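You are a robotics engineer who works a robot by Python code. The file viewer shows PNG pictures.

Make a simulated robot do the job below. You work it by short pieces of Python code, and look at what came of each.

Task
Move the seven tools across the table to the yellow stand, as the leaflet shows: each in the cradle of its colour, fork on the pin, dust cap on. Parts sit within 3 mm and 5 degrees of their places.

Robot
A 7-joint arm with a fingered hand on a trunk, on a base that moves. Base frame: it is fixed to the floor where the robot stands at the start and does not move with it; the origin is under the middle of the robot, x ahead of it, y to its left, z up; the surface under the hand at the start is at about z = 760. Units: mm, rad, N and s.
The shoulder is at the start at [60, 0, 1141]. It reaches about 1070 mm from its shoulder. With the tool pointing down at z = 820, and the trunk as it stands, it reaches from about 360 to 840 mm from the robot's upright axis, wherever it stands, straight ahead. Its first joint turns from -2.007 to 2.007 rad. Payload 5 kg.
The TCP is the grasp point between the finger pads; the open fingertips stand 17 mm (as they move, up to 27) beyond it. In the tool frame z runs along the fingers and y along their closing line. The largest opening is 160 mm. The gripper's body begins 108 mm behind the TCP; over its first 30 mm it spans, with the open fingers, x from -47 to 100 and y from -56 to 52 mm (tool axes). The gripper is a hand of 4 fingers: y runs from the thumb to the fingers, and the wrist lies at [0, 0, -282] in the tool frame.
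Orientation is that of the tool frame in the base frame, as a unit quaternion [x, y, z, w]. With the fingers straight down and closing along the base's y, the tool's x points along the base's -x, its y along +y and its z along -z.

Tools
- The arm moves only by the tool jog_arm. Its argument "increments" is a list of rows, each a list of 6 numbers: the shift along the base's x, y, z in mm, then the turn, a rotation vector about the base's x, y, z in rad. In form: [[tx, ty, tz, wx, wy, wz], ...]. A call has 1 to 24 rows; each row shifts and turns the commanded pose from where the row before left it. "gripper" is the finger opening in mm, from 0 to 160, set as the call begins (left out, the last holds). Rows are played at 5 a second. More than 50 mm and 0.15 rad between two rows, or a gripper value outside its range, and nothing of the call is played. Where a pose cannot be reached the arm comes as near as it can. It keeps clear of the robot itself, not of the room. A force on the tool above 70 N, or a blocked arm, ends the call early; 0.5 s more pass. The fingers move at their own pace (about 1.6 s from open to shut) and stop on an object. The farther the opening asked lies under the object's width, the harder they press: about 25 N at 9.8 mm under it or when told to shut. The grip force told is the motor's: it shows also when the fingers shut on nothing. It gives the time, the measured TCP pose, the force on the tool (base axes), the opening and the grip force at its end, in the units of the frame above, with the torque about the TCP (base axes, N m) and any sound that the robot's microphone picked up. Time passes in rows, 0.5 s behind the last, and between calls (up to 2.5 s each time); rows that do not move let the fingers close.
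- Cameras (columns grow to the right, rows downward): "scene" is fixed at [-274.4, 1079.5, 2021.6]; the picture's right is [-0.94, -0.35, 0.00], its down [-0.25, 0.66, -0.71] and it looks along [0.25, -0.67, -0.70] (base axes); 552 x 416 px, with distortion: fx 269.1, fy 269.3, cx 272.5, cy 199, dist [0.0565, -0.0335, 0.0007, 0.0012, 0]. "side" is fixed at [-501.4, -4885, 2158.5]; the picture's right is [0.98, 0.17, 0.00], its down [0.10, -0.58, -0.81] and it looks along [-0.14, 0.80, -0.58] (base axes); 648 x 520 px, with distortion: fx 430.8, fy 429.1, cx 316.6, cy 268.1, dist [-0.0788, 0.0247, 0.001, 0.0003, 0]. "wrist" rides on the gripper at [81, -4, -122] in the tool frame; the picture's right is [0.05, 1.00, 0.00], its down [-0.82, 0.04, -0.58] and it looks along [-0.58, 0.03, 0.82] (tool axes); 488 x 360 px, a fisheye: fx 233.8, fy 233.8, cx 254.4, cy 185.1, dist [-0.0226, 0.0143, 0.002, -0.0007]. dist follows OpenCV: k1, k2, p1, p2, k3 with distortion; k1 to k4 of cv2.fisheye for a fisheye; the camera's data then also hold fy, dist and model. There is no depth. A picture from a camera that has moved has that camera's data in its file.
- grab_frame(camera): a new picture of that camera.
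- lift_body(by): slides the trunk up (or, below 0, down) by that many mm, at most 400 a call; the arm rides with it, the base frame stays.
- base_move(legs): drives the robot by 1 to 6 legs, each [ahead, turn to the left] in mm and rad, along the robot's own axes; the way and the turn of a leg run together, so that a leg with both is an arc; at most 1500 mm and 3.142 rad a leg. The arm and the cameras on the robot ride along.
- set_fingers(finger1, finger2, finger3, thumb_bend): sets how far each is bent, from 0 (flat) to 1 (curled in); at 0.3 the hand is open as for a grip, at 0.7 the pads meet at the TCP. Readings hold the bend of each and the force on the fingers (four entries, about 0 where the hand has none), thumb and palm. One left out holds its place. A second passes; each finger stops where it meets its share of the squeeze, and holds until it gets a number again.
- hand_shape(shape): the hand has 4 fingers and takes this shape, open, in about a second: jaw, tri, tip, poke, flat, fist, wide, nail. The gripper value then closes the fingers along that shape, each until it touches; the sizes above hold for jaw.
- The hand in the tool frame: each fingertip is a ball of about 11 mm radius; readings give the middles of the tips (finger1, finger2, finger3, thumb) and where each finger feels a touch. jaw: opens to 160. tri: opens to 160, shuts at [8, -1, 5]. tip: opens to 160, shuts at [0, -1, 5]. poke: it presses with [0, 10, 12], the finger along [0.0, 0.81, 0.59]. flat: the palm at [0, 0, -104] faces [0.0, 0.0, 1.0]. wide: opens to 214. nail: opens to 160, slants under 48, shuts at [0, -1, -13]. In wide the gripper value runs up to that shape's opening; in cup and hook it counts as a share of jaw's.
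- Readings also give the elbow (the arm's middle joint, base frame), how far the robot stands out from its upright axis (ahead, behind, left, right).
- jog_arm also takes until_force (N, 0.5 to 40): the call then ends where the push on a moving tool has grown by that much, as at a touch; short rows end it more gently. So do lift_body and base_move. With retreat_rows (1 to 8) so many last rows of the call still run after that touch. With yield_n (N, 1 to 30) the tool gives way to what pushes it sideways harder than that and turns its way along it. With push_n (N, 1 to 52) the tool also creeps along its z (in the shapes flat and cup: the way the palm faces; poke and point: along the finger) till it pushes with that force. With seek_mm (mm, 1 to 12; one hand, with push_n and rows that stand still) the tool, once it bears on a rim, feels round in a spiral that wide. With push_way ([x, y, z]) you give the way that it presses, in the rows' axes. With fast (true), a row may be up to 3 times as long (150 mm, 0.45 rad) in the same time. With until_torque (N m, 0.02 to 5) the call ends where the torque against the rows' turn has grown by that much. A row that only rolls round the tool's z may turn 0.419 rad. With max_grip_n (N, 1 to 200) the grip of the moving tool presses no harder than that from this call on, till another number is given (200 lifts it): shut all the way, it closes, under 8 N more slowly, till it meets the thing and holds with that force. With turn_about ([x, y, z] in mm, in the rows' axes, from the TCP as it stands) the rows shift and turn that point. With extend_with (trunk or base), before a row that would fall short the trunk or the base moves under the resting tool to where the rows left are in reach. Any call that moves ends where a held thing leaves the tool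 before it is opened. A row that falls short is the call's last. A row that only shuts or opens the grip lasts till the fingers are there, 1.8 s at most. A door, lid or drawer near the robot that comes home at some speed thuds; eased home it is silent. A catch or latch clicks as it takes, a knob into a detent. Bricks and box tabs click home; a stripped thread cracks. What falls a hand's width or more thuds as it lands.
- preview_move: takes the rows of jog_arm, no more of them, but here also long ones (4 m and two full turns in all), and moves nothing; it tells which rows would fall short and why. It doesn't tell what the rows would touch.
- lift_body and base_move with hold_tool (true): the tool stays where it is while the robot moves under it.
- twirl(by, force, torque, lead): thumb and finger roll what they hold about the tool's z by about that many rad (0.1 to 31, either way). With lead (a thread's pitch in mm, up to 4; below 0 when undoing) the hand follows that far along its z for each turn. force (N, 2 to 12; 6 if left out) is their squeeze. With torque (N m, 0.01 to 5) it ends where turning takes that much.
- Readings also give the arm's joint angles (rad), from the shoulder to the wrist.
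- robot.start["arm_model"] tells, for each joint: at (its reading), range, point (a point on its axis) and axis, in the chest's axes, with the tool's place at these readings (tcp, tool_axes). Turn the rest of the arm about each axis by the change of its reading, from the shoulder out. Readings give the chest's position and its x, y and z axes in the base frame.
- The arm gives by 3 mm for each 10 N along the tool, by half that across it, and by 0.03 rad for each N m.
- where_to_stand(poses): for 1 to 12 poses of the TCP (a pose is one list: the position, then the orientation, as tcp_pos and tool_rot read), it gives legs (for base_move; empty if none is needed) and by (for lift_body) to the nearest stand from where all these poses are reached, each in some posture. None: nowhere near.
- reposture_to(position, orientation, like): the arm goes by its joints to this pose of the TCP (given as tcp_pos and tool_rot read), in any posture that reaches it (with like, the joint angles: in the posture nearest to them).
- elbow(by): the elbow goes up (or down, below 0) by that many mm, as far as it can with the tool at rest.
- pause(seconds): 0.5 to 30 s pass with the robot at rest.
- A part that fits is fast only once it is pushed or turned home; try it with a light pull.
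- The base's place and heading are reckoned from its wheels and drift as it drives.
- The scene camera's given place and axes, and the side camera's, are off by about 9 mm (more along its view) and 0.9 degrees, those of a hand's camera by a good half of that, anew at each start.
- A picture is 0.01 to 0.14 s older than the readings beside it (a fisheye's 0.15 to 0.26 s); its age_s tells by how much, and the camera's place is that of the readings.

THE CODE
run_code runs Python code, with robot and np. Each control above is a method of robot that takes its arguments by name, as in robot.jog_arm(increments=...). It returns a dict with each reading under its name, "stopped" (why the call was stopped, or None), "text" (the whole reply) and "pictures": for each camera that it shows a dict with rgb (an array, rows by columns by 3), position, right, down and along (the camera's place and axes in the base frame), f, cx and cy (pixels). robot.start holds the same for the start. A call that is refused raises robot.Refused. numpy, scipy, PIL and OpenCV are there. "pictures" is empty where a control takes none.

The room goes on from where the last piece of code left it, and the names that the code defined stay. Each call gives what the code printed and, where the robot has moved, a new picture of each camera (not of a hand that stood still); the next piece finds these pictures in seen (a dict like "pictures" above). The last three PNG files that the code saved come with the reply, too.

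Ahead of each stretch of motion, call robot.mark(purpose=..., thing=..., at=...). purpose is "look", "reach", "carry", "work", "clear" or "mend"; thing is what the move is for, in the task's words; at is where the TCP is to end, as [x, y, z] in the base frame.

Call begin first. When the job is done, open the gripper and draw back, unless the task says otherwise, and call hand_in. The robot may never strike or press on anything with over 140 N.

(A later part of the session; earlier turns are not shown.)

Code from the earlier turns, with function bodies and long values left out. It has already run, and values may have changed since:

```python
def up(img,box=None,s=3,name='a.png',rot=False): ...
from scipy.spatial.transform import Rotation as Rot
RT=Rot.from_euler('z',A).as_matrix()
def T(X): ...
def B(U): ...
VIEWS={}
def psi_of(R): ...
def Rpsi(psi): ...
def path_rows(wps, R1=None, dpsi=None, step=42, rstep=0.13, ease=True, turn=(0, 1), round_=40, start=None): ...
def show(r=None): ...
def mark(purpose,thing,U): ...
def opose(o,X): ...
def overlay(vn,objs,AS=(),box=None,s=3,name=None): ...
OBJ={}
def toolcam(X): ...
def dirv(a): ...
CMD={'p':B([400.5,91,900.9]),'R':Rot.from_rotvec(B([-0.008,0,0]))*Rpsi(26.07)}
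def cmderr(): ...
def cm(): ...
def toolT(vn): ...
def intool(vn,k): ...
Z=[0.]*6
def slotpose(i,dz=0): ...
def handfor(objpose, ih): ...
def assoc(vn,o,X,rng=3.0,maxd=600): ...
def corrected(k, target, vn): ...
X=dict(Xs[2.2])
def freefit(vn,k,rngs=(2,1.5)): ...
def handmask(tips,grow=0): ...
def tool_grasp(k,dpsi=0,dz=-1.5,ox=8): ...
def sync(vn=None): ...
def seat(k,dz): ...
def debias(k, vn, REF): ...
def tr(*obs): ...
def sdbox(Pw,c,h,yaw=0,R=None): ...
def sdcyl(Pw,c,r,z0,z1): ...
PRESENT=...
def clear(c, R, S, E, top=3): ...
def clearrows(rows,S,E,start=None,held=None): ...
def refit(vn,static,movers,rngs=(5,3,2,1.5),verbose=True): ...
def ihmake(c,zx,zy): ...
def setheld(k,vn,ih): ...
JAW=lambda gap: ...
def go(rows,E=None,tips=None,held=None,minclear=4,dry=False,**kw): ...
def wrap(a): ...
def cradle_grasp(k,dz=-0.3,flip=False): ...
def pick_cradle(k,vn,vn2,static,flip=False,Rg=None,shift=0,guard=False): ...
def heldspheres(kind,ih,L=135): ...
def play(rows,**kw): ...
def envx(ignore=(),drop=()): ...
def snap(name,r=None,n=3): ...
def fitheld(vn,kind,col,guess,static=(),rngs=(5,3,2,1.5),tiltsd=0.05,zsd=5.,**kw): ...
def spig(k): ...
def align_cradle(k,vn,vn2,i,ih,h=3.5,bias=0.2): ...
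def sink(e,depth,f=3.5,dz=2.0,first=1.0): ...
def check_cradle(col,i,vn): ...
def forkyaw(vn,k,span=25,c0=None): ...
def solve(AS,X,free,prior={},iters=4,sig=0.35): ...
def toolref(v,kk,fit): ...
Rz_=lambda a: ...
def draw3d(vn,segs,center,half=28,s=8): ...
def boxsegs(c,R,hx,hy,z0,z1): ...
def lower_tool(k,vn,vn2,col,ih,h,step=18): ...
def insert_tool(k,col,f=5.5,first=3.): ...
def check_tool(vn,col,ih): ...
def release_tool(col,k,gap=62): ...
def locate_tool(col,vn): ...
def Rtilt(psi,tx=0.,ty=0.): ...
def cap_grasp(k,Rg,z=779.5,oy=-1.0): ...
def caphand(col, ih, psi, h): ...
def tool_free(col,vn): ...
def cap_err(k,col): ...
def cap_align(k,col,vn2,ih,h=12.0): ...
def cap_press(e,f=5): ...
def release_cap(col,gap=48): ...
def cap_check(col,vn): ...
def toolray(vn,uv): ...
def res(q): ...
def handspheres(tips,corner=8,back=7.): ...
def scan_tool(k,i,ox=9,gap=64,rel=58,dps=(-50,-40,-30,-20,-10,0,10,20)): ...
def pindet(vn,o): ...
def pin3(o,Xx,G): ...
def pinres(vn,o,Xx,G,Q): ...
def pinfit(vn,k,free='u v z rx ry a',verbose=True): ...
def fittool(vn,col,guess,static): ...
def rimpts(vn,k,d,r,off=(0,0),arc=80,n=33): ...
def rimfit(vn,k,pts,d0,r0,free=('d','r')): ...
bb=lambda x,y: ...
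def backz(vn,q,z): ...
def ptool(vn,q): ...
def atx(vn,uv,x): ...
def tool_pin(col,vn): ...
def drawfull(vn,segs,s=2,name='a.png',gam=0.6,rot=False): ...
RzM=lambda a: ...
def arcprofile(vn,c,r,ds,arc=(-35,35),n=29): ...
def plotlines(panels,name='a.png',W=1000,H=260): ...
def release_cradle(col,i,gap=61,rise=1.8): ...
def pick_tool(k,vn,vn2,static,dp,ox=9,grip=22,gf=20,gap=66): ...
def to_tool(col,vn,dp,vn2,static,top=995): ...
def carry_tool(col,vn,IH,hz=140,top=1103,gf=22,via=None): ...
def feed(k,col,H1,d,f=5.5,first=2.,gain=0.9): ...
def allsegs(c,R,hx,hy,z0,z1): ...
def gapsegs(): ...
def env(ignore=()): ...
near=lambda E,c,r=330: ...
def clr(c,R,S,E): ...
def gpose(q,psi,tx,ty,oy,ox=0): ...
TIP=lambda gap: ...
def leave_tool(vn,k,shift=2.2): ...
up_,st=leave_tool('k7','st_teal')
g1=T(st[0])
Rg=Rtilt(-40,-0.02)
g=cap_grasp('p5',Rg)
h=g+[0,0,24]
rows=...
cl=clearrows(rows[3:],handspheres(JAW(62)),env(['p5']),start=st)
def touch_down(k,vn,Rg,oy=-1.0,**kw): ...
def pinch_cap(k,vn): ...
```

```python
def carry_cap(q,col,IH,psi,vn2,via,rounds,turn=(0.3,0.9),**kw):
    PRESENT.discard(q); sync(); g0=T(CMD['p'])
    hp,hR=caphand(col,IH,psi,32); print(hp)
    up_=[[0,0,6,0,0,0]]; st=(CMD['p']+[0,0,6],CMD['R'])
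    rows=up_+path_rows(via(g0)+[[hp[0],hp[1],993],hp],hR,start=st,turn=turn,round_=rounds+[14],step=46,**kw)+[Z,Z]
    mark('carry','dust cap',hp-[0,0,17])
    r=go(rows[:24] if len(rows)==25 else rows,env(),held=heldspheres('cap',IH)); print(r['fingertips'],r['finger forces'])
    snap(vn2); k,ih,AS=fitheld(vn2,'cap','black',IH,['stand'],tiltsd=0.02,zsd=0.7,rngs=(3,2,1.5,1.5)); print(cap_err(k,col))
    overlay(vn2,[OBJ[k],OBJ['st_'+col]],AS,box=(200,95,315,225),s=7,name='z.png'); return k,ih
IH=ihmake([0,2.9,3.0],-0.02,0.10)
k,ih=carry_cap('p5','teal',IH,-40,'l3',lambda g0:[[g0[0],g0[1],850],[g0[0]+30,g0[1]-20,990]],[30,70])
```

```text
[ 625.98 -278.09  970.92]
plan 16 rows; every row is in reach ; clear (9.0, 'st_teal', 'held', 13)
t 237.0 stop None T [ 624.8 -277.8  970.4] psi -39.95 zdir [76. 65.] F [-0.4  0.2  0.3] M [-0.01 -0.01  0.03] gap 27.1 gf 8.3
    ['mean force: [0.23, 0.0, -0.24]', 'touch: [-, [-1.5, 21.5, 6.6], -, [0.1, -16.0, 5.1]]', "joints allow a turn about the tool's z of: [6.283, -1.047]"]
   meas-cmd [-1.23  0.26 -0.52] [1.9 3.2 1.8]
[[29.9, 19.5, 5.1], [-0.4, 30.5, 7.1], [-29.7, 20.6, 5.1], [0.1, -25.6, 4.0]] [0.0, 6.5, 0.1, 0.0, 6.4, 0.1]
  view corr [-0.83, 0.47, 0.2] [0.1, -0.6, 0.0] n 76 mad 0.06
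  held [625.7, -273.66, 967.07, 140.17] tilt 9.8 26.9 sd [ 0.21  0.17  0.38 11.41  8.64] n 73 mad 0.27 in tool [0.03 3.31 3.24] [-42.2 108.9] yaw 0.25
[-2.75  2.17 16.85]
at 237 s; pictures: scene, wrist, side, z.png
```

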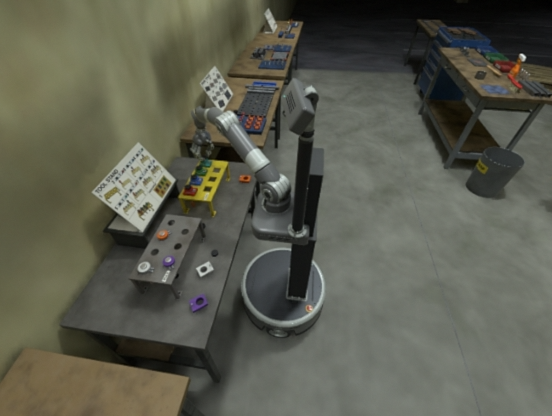

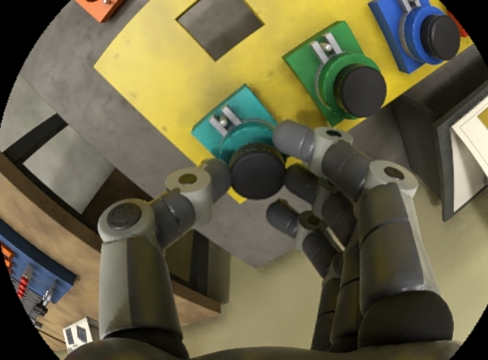

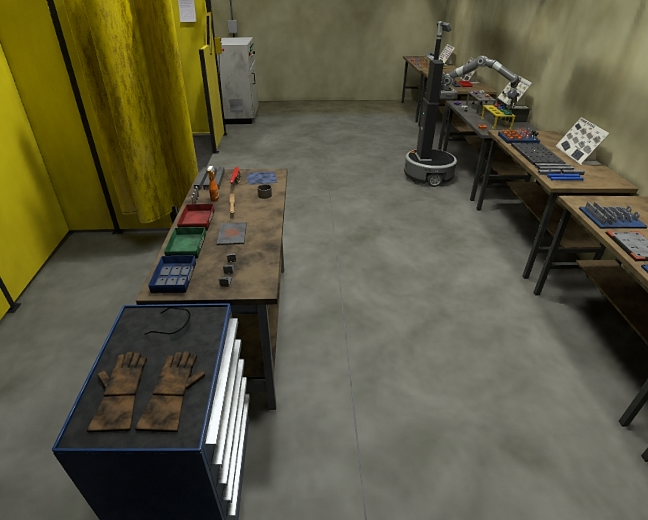

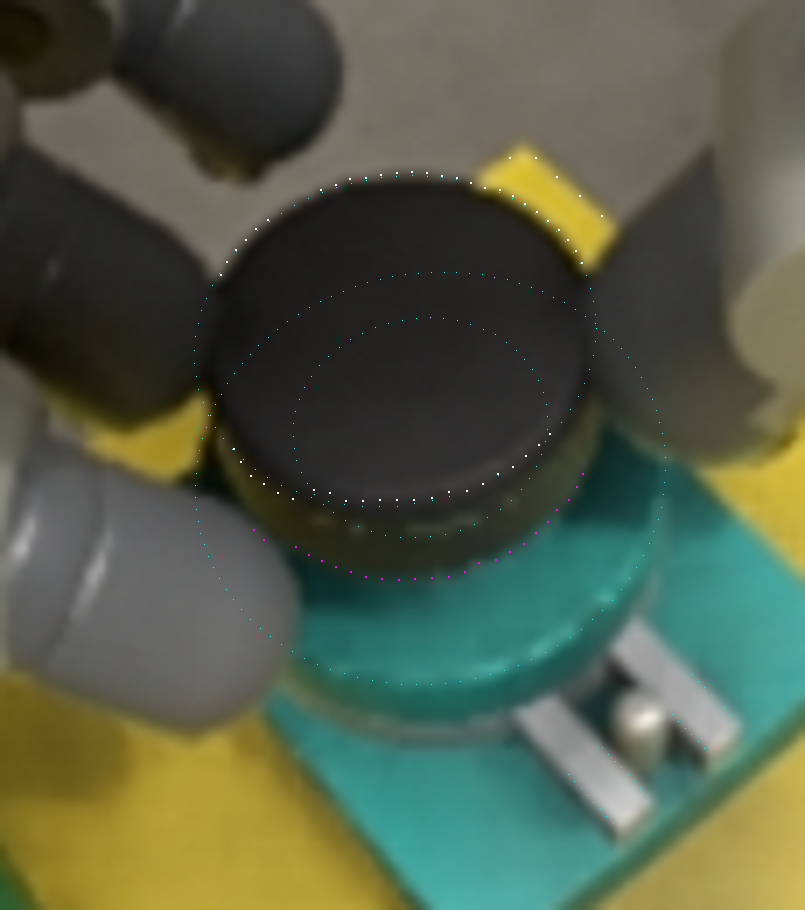

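```python
k,ih,e=cap_align(k,'teal','l4',ih)
overlay('l4',[OBJ[k],OBJ['st_teal']],[],box=(200,95,315,225),s=7,name='z.png')
```

```text
t 237.8 stop None T [ 627.6 -280.9  966.3] psi -39.95 zdir [76. 65.] F [-0.8 -0.8 -0.4] M [ 0.02 -0.    0.03] gap 27.1 gf 9.0
    ['mean force: [0.18, 0.25, 0.11]', 'touch: [-, [-1.3, 20.7, 7.3], -, [1.3, -16.5, 5.6]]', "joints allow a turn about the tool's z of: [6.283, -1.047]"]
  view corr [-0.92, -0.53, -0.45] [-0.1, -0.2, 1.1] n 75 mad 0.06
  held [628.81, -276.46, 962.59, 140.15] tilt 11.4 31.2 sd [ 0.19  0.16  0.33 10.96  8.2 ] n 74 mad 0.31 in tool [0.07 3.31 3.13] [-47.5 109.1] yaw 0.28
  error [ 0.3  -0.61 12.38]
at 238 s; pictures: scene, wrist, side, z.png
```

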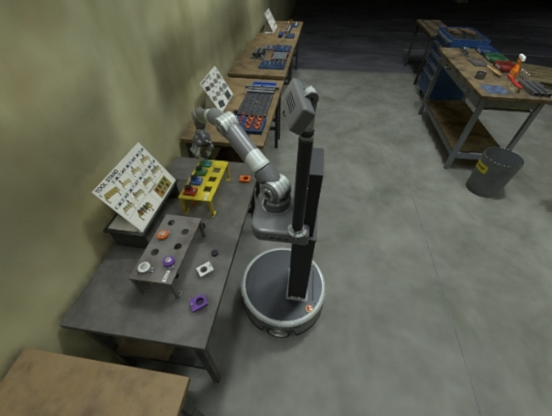

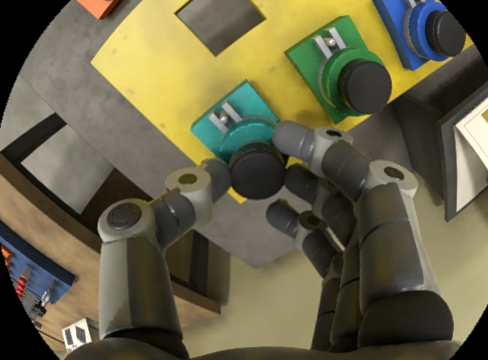

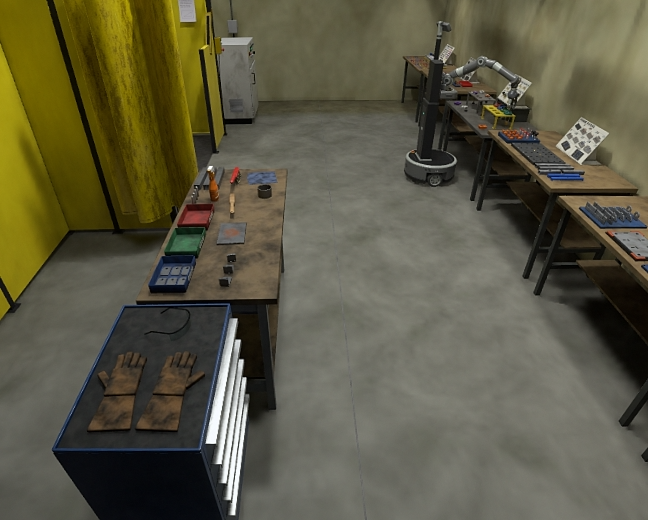

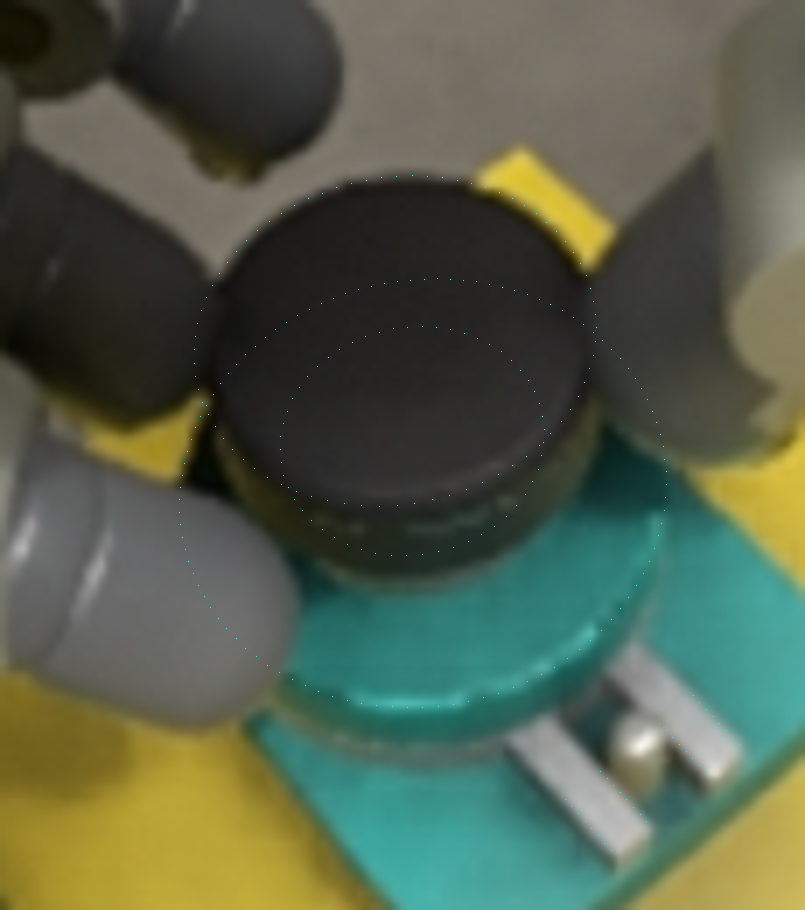

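```python
mark('work','dust cap',T(CMD['p'])-[0,0,12])
r=cap_press(e*[0.8,0.8,1]); print('HEARD' if 'heard' in r['text'] else 'no sound')
snap('l5'); k,ih,AS=fitheld('l5','cap','black',ih,['stand'],tiltsd=0.02,zsd=0.7,rngs=(2,1.5,1.5)); print(cap_err(k,'teal'))
```

```text
t 240.1 stop stopped in row 9: the force on the tool changed by as much as was asked; the commanded pose now lies on the row's line, as far along as the tool got T [ 628.6 -279.2  956. ] psi -39.95 zdir [76. 65.] F [-0.8  1.1  2.9] M [-0.06  0.07 -0.03] gap 27.1 gf 9.3
    ['touch: [-, [-1.1, 22.3, 8.8], -, [0.9, -16.1, 4.8]]', "joints allow a turn about the tool's z of: [6.283, -1.047]", 'heard: snap', "stopped in row 9: the force on the tool changed by as much as was asked; the commanded pose now lies on the row's line, as far along as the tool got"]
[[29.9, 19.5, 5.1], [-0.4, 30.5, 7.1], [-29.7, 20.6, 5.1], [0.1, -25.6, 4.0]] [0.0, 7.4, 0.0, 0.0, 7.4, 0.1]
HEARD
  view corr [-2.19, 0.23, -0.21] [0.7, -0.4, -0.1] n 72 mad 0.05
  held [628.39, -275.52, 952.42, 140.16] tilt 3.8 46.3 sd [ 0.19  0.15  0.34 10.35  8.24] n 75 mad 0.25 in tool [0.31 3.43 2.73] [-54.2 124. ] yaw 0.34
[-0.32  0.22  2.22]
at 240 s; pictures: scene, wrist, side
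```

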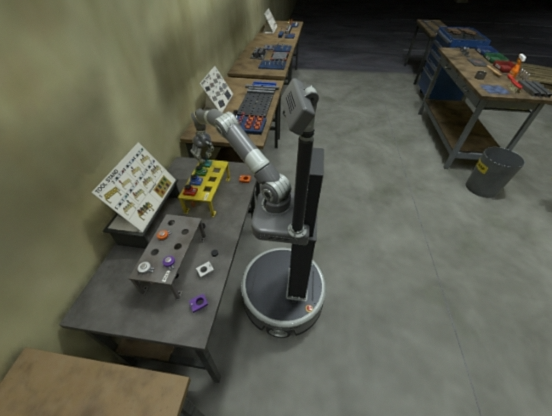

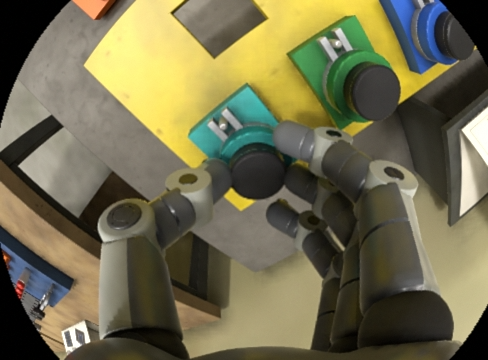

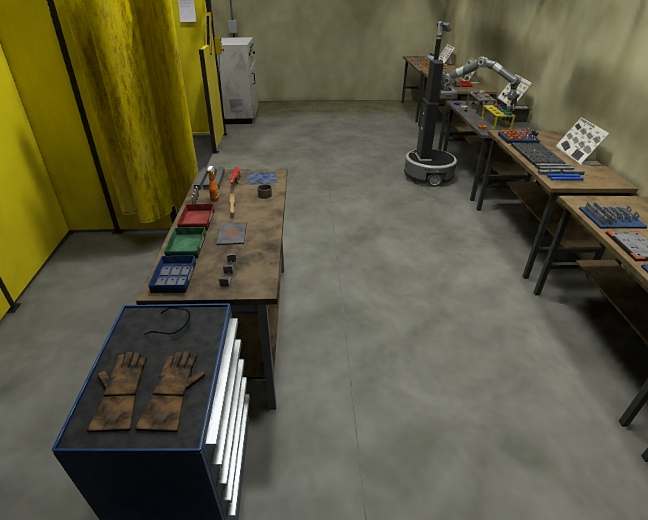

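```python
release_cap('teal')
snap('l6'); cap_check('teal','l6')
E=env(['c_orange'])
for fl in(False,True):
    g,psi=cradle_grasp('c_orange',flip=fl); Rg=Rpsi(psi)
    print(g,psi,clear(g,Rg,handspheres(JAW(80)),E,3), min(clear(g+[0,0,h],Rg,handspheres(JAW(80)),E,1)+[h] for h in range(0,240,10)))
print([slotpose(i)[0] for i in(4,5,6)])
for k_ in('t_orange','t_white','t_purple','c_white','c_purple'): print(k_,np.round([X[k_+'.'+s] for s in 'uva'],1))
```

```text
t 241.5 stop None T [ 628.7 -281.   954.6] psi -39.84 zdir [76. 66.] F [-1.2  0.6 -0.2] M [ 0.02 -0.01 -0.01] gap 47.4 gf 0.1
    ['mean force: [-0.18, 0.36, 0.91]', "joints allow a turn about the tool's z of: [6.283, -1.047]"]
None
  cap teal [ 628.3  -275.81  951.66] off the tool [ 0.23 -0.12 15.43] n 85 mad 0.17
[ 367.14 -312.06  785.8 ] -177.4903724399511 [(12.7, 'stand', 'cam'), (12.8, 'sl3', 'cam'), (117.0, 'st_teal', 'cam')] [(12.7, 'stand', 'cam'), 0]
[ 367.08 -310.66  785.8 ] 2.509627560048898 [(64.3, 'sl3', 'body'), (64.4, 'stand', 'body'), (168.6, 'st_teal', 'wrist')] [(64.3, 'sl3', 'body'), 0]
[array([529.75, -42.31, 901.33]), array([ 530.74, -136.17,  901.33]), array([ 531.72, -230.02,  901.33])]
t_orange [ 620.9  356.7 -129. ]
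t_white [618.8 544.5 176.1]
t_purple [524.2 496.5 131.6]
c_white [ 404.5  433.8 -136.1]
c_purple [364.  596.8  40.2]
at 242 s; pictures: scene, wrist, side
```

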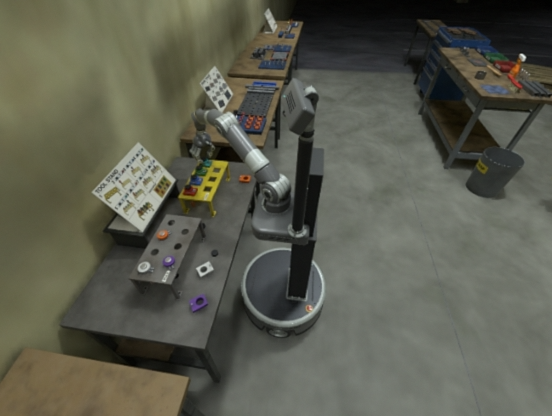

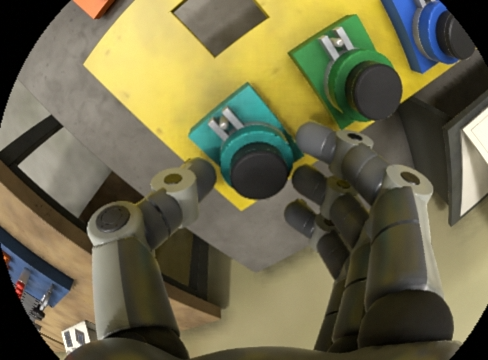

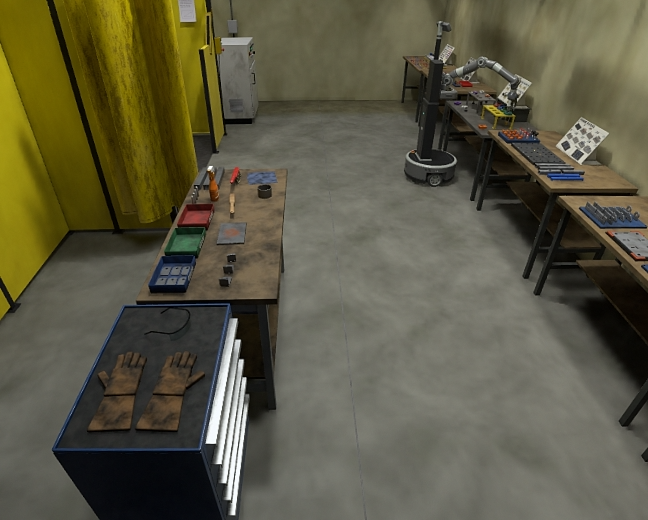

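```python
sync('l6'); g0=T(CMD['p']); g,psi=cradle_grasp('c_orange'); Rg=Rpsi(psi); h=g+[-2,0,42]
up_=[[0,0,7,0,0,0],[0,0,16,0,0,0]]; st=(CMD['p']+[0,0,23],CMD['R'])
rows=up_+path_rows([[g0[0]-8,g0[1],992],[h[0]+10,h[1],980],h],Rg,start=st,dpsi=psi-psi_of(CMD['R']),turn=(0.02,0.9),round_=[12,100],step=40,rstep=0.145)+[Z,Z]
c1=clearrows(rows[:2],handspheres(JAW(80)),env(['st_teal'])); c2=clearrows(rows[2:],handspheres(JAW(80)),env(),start=st); print(c1,c2,len(rows)); assert c1[0]>3 and c2[0]>12
mark('reach','orange cradle',g)
r=go(rows[:24] if len(rows)==25 else rows,gripper=80)
snap('m1'); AS=refit('m1',[],['c_orange'])
```

```text
(11.2, 'st_green', 'f1', 0) (24.9, 'st_green', 'f1', 0) 24
plan 24 rows; every row is in reach ; clear (99,)
t 246.4 stop None T [ 366.4 -313.   827.9] psi -177.61 zdir [-0. -2.] F [-1.   0.1 -0.1] M [-0.02 -0.02  0.01] gap 79.3 gf 0.1
    ['mean force: [0.32, -0.17, -0.25]', "joints allow a turn about the tool's z of: [4.189, -3.84]"]
   meas-cmd [ 1.31 -0.98  0.1 ] [-2.   0.2 -2. ]
  view corr [0.0, -0.0, -1.0] [0.0, -0.4, -0.0] n 294 mad 0.20
   c_orange [360.96, -313.33, 2.55] moved [ 0.84 -1.67] n 294 in tool [-6.56  1.09 41.06]
at 246 s; pictures: scene, wrist, side
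```

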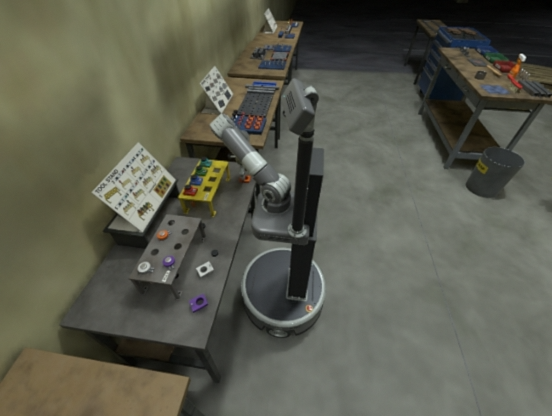

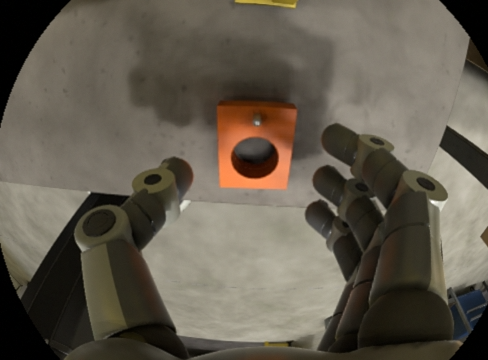

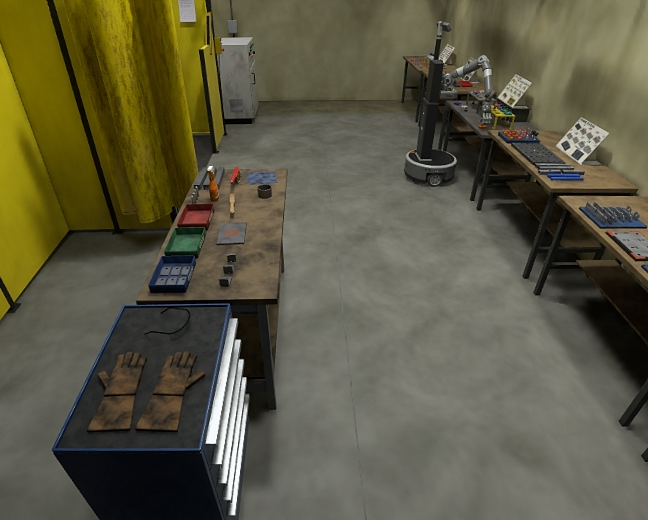

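```python
def pick_cradle(k,vn,vn2,static,flip=False,Rg=None,shift=0,guard=False,dz=0.2):
    sync(vn); g,psi=cradle_grasp(k,dz=dz,flip=flip); g=g+dirv(X[k+'.a'])*shift
    Rg=Rg or Rpsi(psi)
    rows=path_rows([g+[0,0,14],g],Rg,start=cm(),step=13,turn=(0,0.6),round_=6)+[Z]
    r=play(rows,**({'until_force':6} if guard else {}));show();cmderr()
    if r['stopped']: raise RuntimeError('stopped')
    snap(vn2); old=opose(OBJ[k],X)[0]; refit(vn2,static,[k])
    ih=intool(vn2,k)
    if np.linalg.norm(opose(OBJ[k],X)[0]-old)>3 or abs(ih[0][1])>3.5 or abs(ih[0][2])>3: raise RuntimeError('not where expected')
    r=play([Z],gripper=46,max_grip_n=16);show();print(r['fingertips'],r['finger forces'])
    snap(vn2+'g'); kk,ih,AS=fitheld(vn2+'g','cradle',OBJ[k]['col'],ih,static)
    PRESENT.discard(k); return kk,ih,AS
k,IH,AS=pick_cradle('c_orange','m1','m2',[],shift=-1)
sync('m2g'); g0=T(CMD['p']); hp,hR=handfor(slotpose(4,X['cH']+10),IH); print(hp,psi_of(hR))
up_=[[0,0,9,0,0,0]]; st=(CMD['p']+[0,0,9],CMD['R'])
rows=up_+path_rows([[g0[0]-3,g0[1]+10,880],[g0[0]+20,g0[1]+90,968],[hp[0]-8,hp[1]-4,965],hp],hR,start=st,dpsi=psi_of(hR)-psi_of(CMD['R']),turn=(0.0,0.97),round_=[40,50,18],step=45,rstep=0.147)+[Z,Z]
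go(rows,env(),held=heldspheres('cradle',IH),dry=True); print(np.round(rows,2))
```

```text
t 247.8 stop None T [ 368.2 -314.7  787.4] psi -177.61 zdir [-0. -2.] F [-0.5  0.3  0.3] M [-0.06  0.02  0.01] gap 79.3 gf 0.1
    ["joints allow a turn about the tool's z of: [4.014, -3.84]"]
   meas-cmd [ 1.26 -0.97  1.1 ] [-2.   0.2 -2.7]
  view corr [-0.0, -0.0, -0.23] [-0.6, 1.6, 0.0] n 294 mad 0.27
   c_orange [361.4, -313.19, 2.52] moved [0.44 0.14] n 294 in tool [-6.69 -2.67  1.32]
t 248.9 stop None T [ 368.2 -314.6  787.1] psi -177.61 zdir [-0. -2.] F [-0.7 -0.5 -0.5] M [-0.01  0.03 -0.01] gap 54.0 gf 16.0
    ['mean force: [0.0, -0.11, 0.22]', 'touch: [[30.5, 29.8, 6.3], [-0.2, 29.3, 6.3], [-30.6, 29.6, 5.8], [-0.4, -28.5, 4.3]]', "joints allow a turn about the tool's z of: [4.014, -3.84]"]
[[30.7, 37.7, 5.9], [-0.7, 37.0, 6.0], [-29.4, 36.9, 5.8], [0.2, -38.9, 4.8]] [4.5, 4.7, 4.3, 0.1, 13.4, 0.1]
  held [361.34, -315.45, 786.61, 2.72] tilt 12.2 -6.3 sd [0.08 0.04 0.13 3.72 2.29 0.1 ] n 246 mad 0.24 in tool [-7.01 -0.21  0.57] [-4.3 13.8] yaw -0.15
  loose [361.34, -315.45, 786.61, 2.71] tilt 12.3 -6.3 n 246 mad 0.24 spigot [ 361.5  -315.14  761.07]
[522.74 -42.17 937.41] 0.44456780511345306
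plan 26 rows; every row is in reach ; clear (9.4, 'stand', 'held', 23)
[[  0.     0.     9.     0.     0.     0.  ]
 [ -0.59   1.09   9.94   0.    -0.     0.07]
 [ -1.17   2.18  19.88   0.    -0.     0.15]
 [ -1.14   2.34  19.86   0.    -0.     0.15]
 [ -0.74   4.66  19.44   0.    -0.     0.15]
 [ -0.13   7.93  18.36   0.    -0.     0.15]
 [  0.49  10.99  16.71   0.    -0.     0.15]
 [  1.    13.31  14.93   0.    -0.     0.15]
 [  1.09  13.73  14.56   0.    -0.     0.15]
 [  1.69  14.47  13.73   0.    -0.     0.15]
 [  3.39  16.33  11.04   0.    -0.     0.15]
 [  5.09  17.71   7.76   0.    -0.     0.15]
 [  6.63  18.42   4.08   0.    -0.     0.15]
 [  7.74  18.44   0.78   0.    -0.     0.15]
 [  8.05  18.34  -0.27   0.    -0.     0.15]
 [  8.05  18.34  -0.27   0.    -0.     0.15]
 [  8.05  18.34  -0.27   0.    -0.     0.15]
 [  8.05  18.34  -0.27   0.    -0.     0.15]
 [  8.05  18.34  -0.27   0.    -0.     0.15]
 [  8.05  18.34  -0.27   0.    -0.     0.15]
 [  8.05  18.34  -0.27   0.    -0.     0.15]
 [  8.25  17.7   -3.13   0.    -0.     0.15]
 [  5.33   7.89 -11.22   0.    -0.     0.11]
 [  3.54   2.87 -13.58  -0.    -0.     0.01]
 [  0.     0.     0.     0.     0.     0.  ]
 [  0.     0.     0.     0.     0.     0.  ]]
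at 249 s; pictures: scene, wrist, side
```

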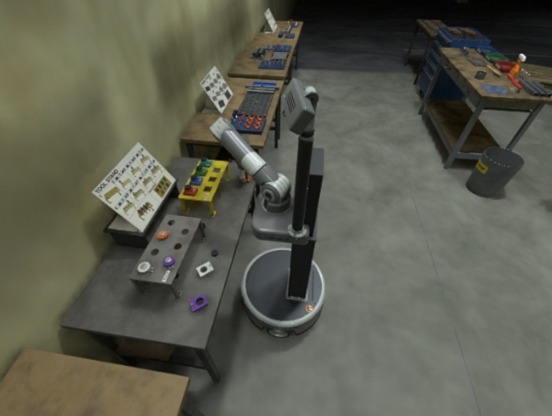

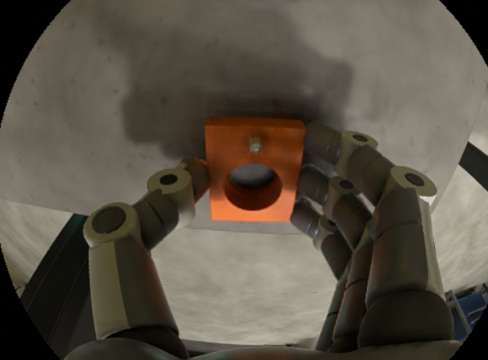

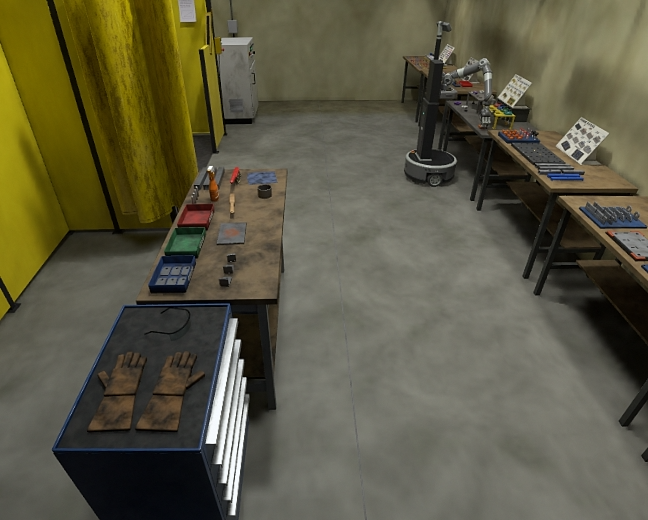

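```python
mark('carry','orange cradle',hp-[0,0,20])
r=go(rows,env(),held=heldspheres('cradle',IH))
snap('m3'); k,IH,AS=fitheld('m3','cradle','orange',IH,['stand'])
print(spig(k)-slotpose(4)[0], wrap(X[k+'.a']-180-X['stand.a']))
overlay('m3',[OBJ['stand'],OBJ[k]],AS,s=3,name='a.png')
```

```text
plan 26 rows; every row is in reach ; clear (9.4, 'stand', 'held', 23)
t 254.7 stop None T [521.3 -41.8 937.9] psi 0.32 zdir [11. 13.] F [ 0.3 -0.4 -0.9] M [0.02 0.03 0.02] gap 52.6 gf 16.0
    ['mean force: [0.05, -0.07, -0.63]', 'touch: [[29.9, 28.7, 6.0], [-0.2, 28.1, 5.8], [-30.1, 28.2, 5.8], [-0.1, -29.8, 4.0]]']
   meas-cmd [-1.41  0.39  0.49] [-1.  -7.1 -2.3]
  view corr [-0.17, 1.19, 0.61] [-2.6, 0.1, -0.8] n 322 mad 0.15
  held [527.13, -41.87, 936.37, -179.76] tilt 0.3 -13.8 sd [0.08 0.04 0.14 4.17 2.32 0.1 ] n 244 mad 0.21 in tool [-6.7  -0.53  0.86] [ 1.8 12.7] yaw 0.10
  loose [527.13, -41.87, 936.37, -179.76] tilt 0.3 -13.8 n 244 mad 0.21 spigot [527.49 -41.86 910.83]
[-2.27  0.46  9.5 ] -0.3649147138575586
at 255 s; pictures: scene, wrist, side, a.png
```

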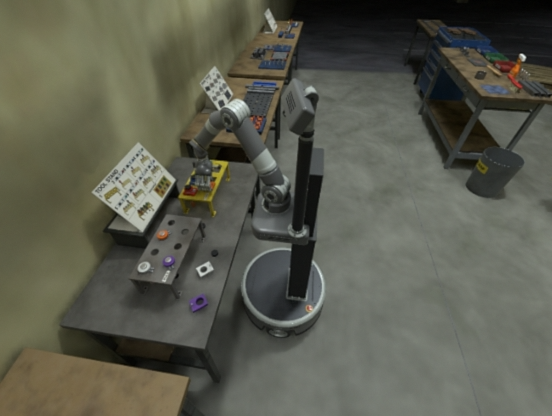

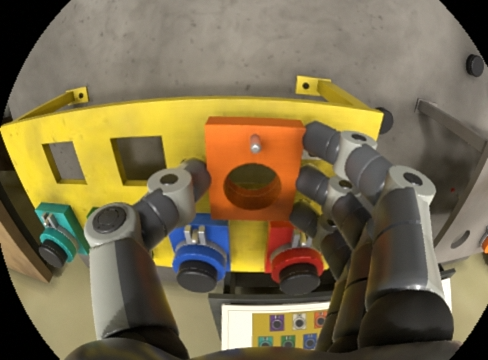

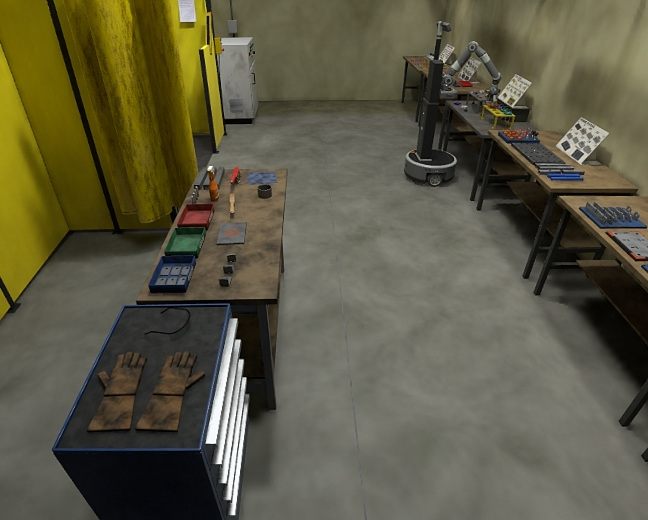

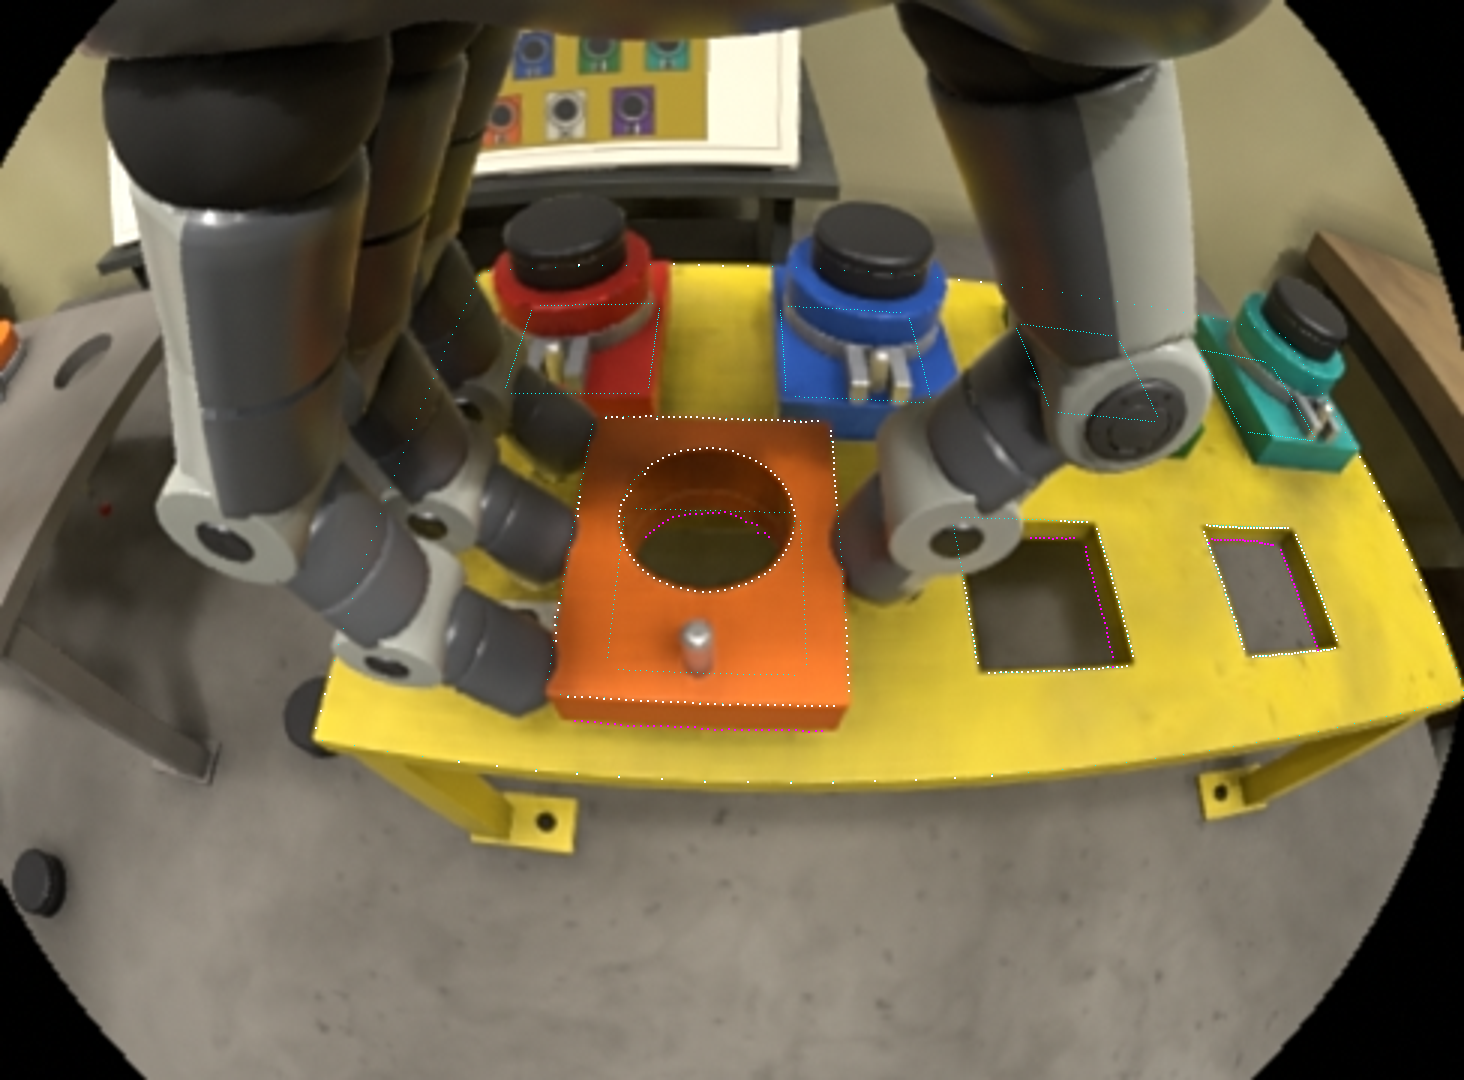

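```python
k,IH,e=align_cradle(k,'m3','m4',4,IH)
c,R=toolT('m4'); print(clear(c-[e[0],e[1],10],Rot.from_matrix(RT@R),handspheres(JAW(64)),envx(drop=['stand']),2))
```

```text
t 255.7 stop None T [524.4 -42.3 932.5] psi 0.68 zdir [-5. 13.] F [ 0.3 -0.2 -0.9] M [-0.02  0.02 -0.02] gap 52.6 gf 16.1
    ['mean force: [0.15, 0.32, -0.83]', 'touch: [[29.8, 27.4, 6.0], [-0.9, 28.3, 5.8], [-30.2, 29.0, 5.7], [-0.3, -29.8, 4.5]]', "joints allow a turn about the tool's z of: [6.283, -1.396]"]
  view corr [-0.7, 0.23, -1.49] [-0.0, 0.5, 0.2] n 322 mad 0.14
  held [529.36, -42.27, 930.53, -179.19] tilt 2.5 -0.2 sd [0.07 0.04 0.13 4.11 2.24 0.1 ] n 241 mad 0.20 in tool [-6.76 -0.56  1.01] [5.  8.5] yaw -0.03
  loose [529.36, -42.27, 930.53, -179.19] tilt 2.6 -0.2 n 241 mad 0.20 spigot [529.36 -42.21 904.99]
  error [-0.39  0.11  3.66] yaw 0.21
[(16.9, 'st_red', 'f3'), (19.1, 's_red', 'f3')]
at 256 s; pictures: scene, wrist, side
```

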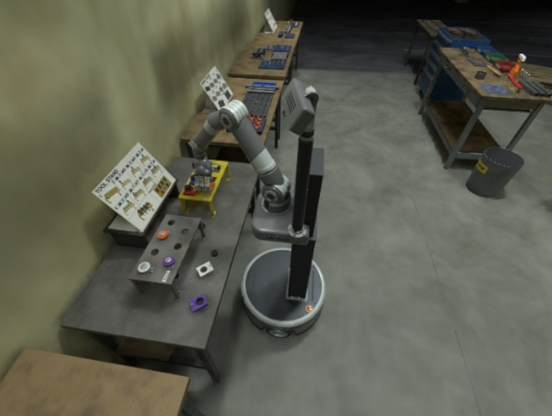

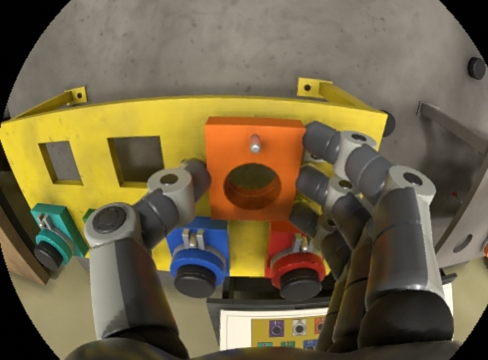

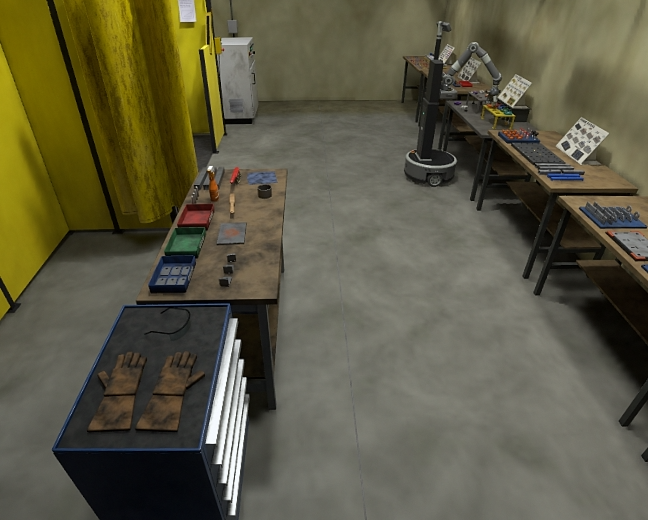

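```python
r=sink(e*[0.7,0.7,1],e[2]+8)
snap('m5'); k,IH,AS=fitheld('m5','cradle','orange',IH,['stand']); print(spig(k)-slotpose(4)[0])
```

```text
t 257.3 stop stopped in row 5: the force on the tool changed by as much as was asked; the commanded pose now lies on the row's line, as far along as the tool got T [524.8 -43.6 928. ] psi 0.79 zdir [-5. 13.] F [-0.4 -0.1 -0.3] M [-0.02 -0.01  0.01] gap 52.6 gf 16.1
    ['touch: [[30.5, 28.3, 5.7], [-0.9, 27.8, 6.2], [-29.9, 28.2, 6.1], [-0.1, -30.0, 4.1]]', "joints allow a turn about the tool's z of: [6.283, -1.396]", "stopped in row 5: the force on the tool changed by as much as was asked; the commanded pose now lies on the row's line, as far along as the tool got"]
[4.7, 5.4, 4.7, 0.1, 15.0, 0.0] [[30.5, 28.3, 5.7], [-0.9, 27.8, 6.2], [-29.9, 28.2, 6.1], [-0.1, -30.0, 4.1]]
  view corr [-0.3, 0.2, -0.86] [-2.4, -1.2, -0.4] n 320 mad 0.14
  held [530.93, -43.16, 925.96, -179.18] tilt 2.1 -5.1 sd [0.07 0.04 0.13 4.08 2.27 0.1 ] n 246 mad 0.20 in tool [-6.83 -0.55  0.99] [10.2  9.3] yaw -0.01
  loose [530.93, -43.16, 925.96, -179.18] tilt 2.0 -5.1 n 246 mad 0.20 spigot [531.06 -43.11 900.41]
[ 1.31 -0.8  -0.91]
at 257 s; pictures: scene, wrist, side
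```

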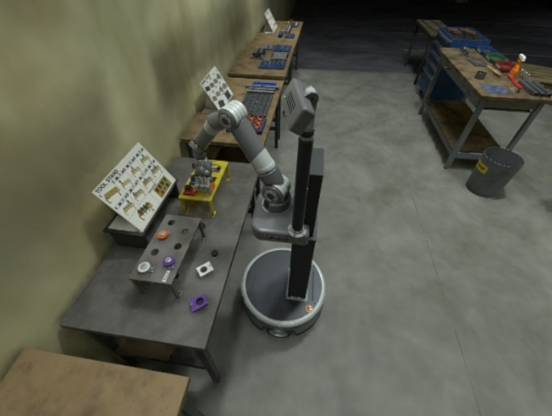

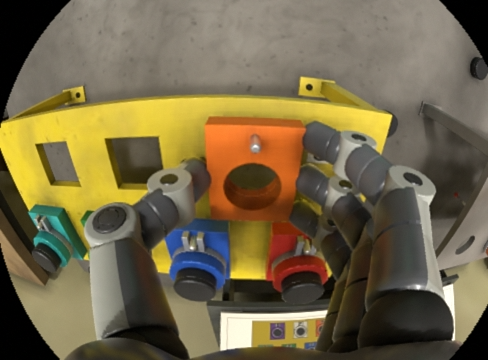

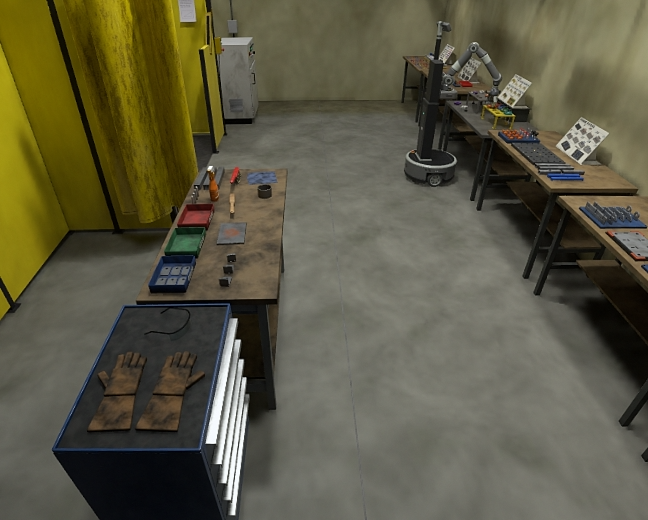

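```python
def slide_in(col,e,gain=1.15,n=5,nz=3):
    mark('mend',col+' cradle',T(CMD['p'])+[-e[0],-e[1],-6]); sync()
    w=list(map(float,np.r_[B([-e[0]*gain/n,-e[1]*gain/n,0]),0,0,0]))
    r=play([w]*n+[Z]*nz,push_n=3,push_way=[0,0,-1]); show(); print(r['finger forces'],r.get('touch')); return r
r=slide_in('orange',spig(k)-slotpose(4)[0])
snap('m6'); k,IH,AS=fitheld('m6','cradle','orange',IH,['stand']); print(spig(k)-slotpose(4)[0])
```

```text
t 259.2 stop None T [523.6 -44.  926.8] psi 0.79 zdir [-7.  9.] F [ 1.4 -0.1  3.6] M [-0.1  -0.01  0.03] gap 52.6 gf 15.8
    ['mean force: [2.13, 0.04, 2.23]', 'touch: [[29.8, 28.4, 6.3], [0.5, 28.2, 6.5], [-30.8, 27.9, 5.8], [-0.3, -29.8, 4.1]]', "joints allow a turn about the tool's z of: [6.283, -1.396]"]
[4.7, 5.5, 5.0, 0.0, 15.1, 0.0] [[29.8, 28.4, 6.3], [0.5, 28.2, 6.5], [-30.8, 27.9, 5.8], [-0.3, -29.8, 4.1]]
  view corr [-0.33, 0.23, -0.4] [-0.2, -0.2, -0.0] n 321 mad 0.12
  held [529.58, -42.95, 925.73, -179.31] tilt -21.0 -10.9 sd [0.07 0.04 0.13 4.21 2.22 0.1 ] n 250 mad 0.19 in tool [-6.94 -0.49  0.87] [14.4 29.1] yaw 0.05
  loose [529.58, -42.95, 925.73, -179.31] tilt -21.4 -10.9 n 250 mad 0.19 spigot [529.86 -43.49 900.19]
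[ 0.1  -1.18 -1.13]
at 259 s; pictures: scene, wrist, side
```

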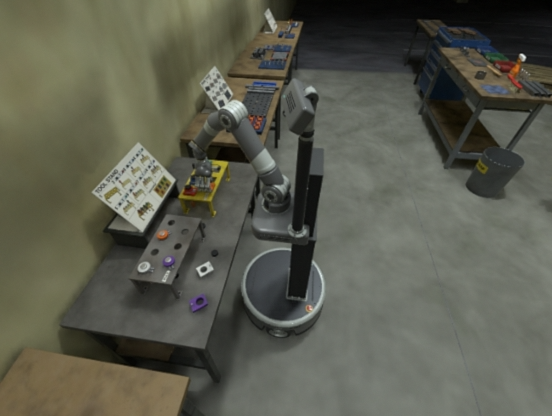

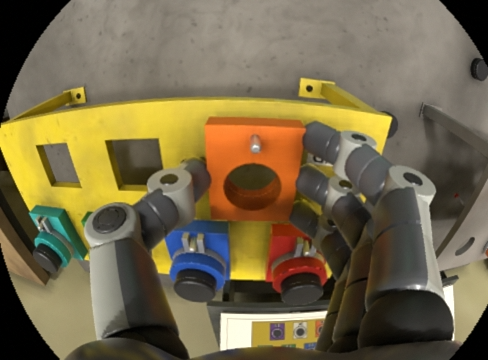

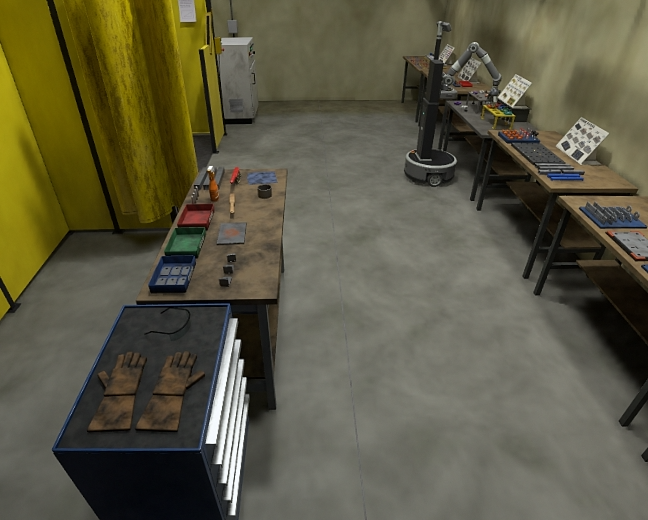

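```python
r=slide_in('orange',np.array([-0.1,-1.18,0]),gain=1.5,n=5,nz=4)
snap('m7'); k,IH,AS=fitheld('m7','cradle','orange',IH,['stand']); print(spig(k)-slotpose(4)[0])
```

```text
t 261.2 stop None T [523.4 -41.6 923. ] psi 0.79 zdir [-7. 11.] F [ 0.1 -3.5  0.1] M [-0.04 -0.01 -0.03] gap 52.8 gf 16.1
    ['mean force: [1.08, -2.17, 0.14]', 'touch: [[30.6, 28.5, 5.7], [-0.6, 28.3, 5.8], [-29.7, 28.2, 6.3], [0.5, -29.8, 4.3]]', "joints allow a turn about the tool's z of: [6.283, -1.396]"]
[4.6, 4.6, 4.5, 0.1, 16.3, 0.1] [[30.6, 28.5, 5.7], [-0.6, 28.3, 5.8], [-29.7, 28.2, 6.3], [0.5, -29.8, 4.3]]
  view corr [-0.23, 0.03, -0.24] [-1.2, -1.5, -0.9] n 332 mad 0.14
  held [529.51, -41.58, 922.27, -179.35] tilt 0.0 -10.3 sd [0.08 0.04 0.14 4.07 2.4  0.11] n 241 mad 0.19 in tool [-6.85 -0.85  0.96] [14.5  9.1] yaw 0.05
  loose [529.51, -41.58, 922.27, -179.34] tilt 0.2 -10.3 n 241 mad 0.19 spigot [529.77 -41.58 896.73]
[ 0.02  0.74 -4.59]
at 261 s; pictures: scene, wrist, side
```

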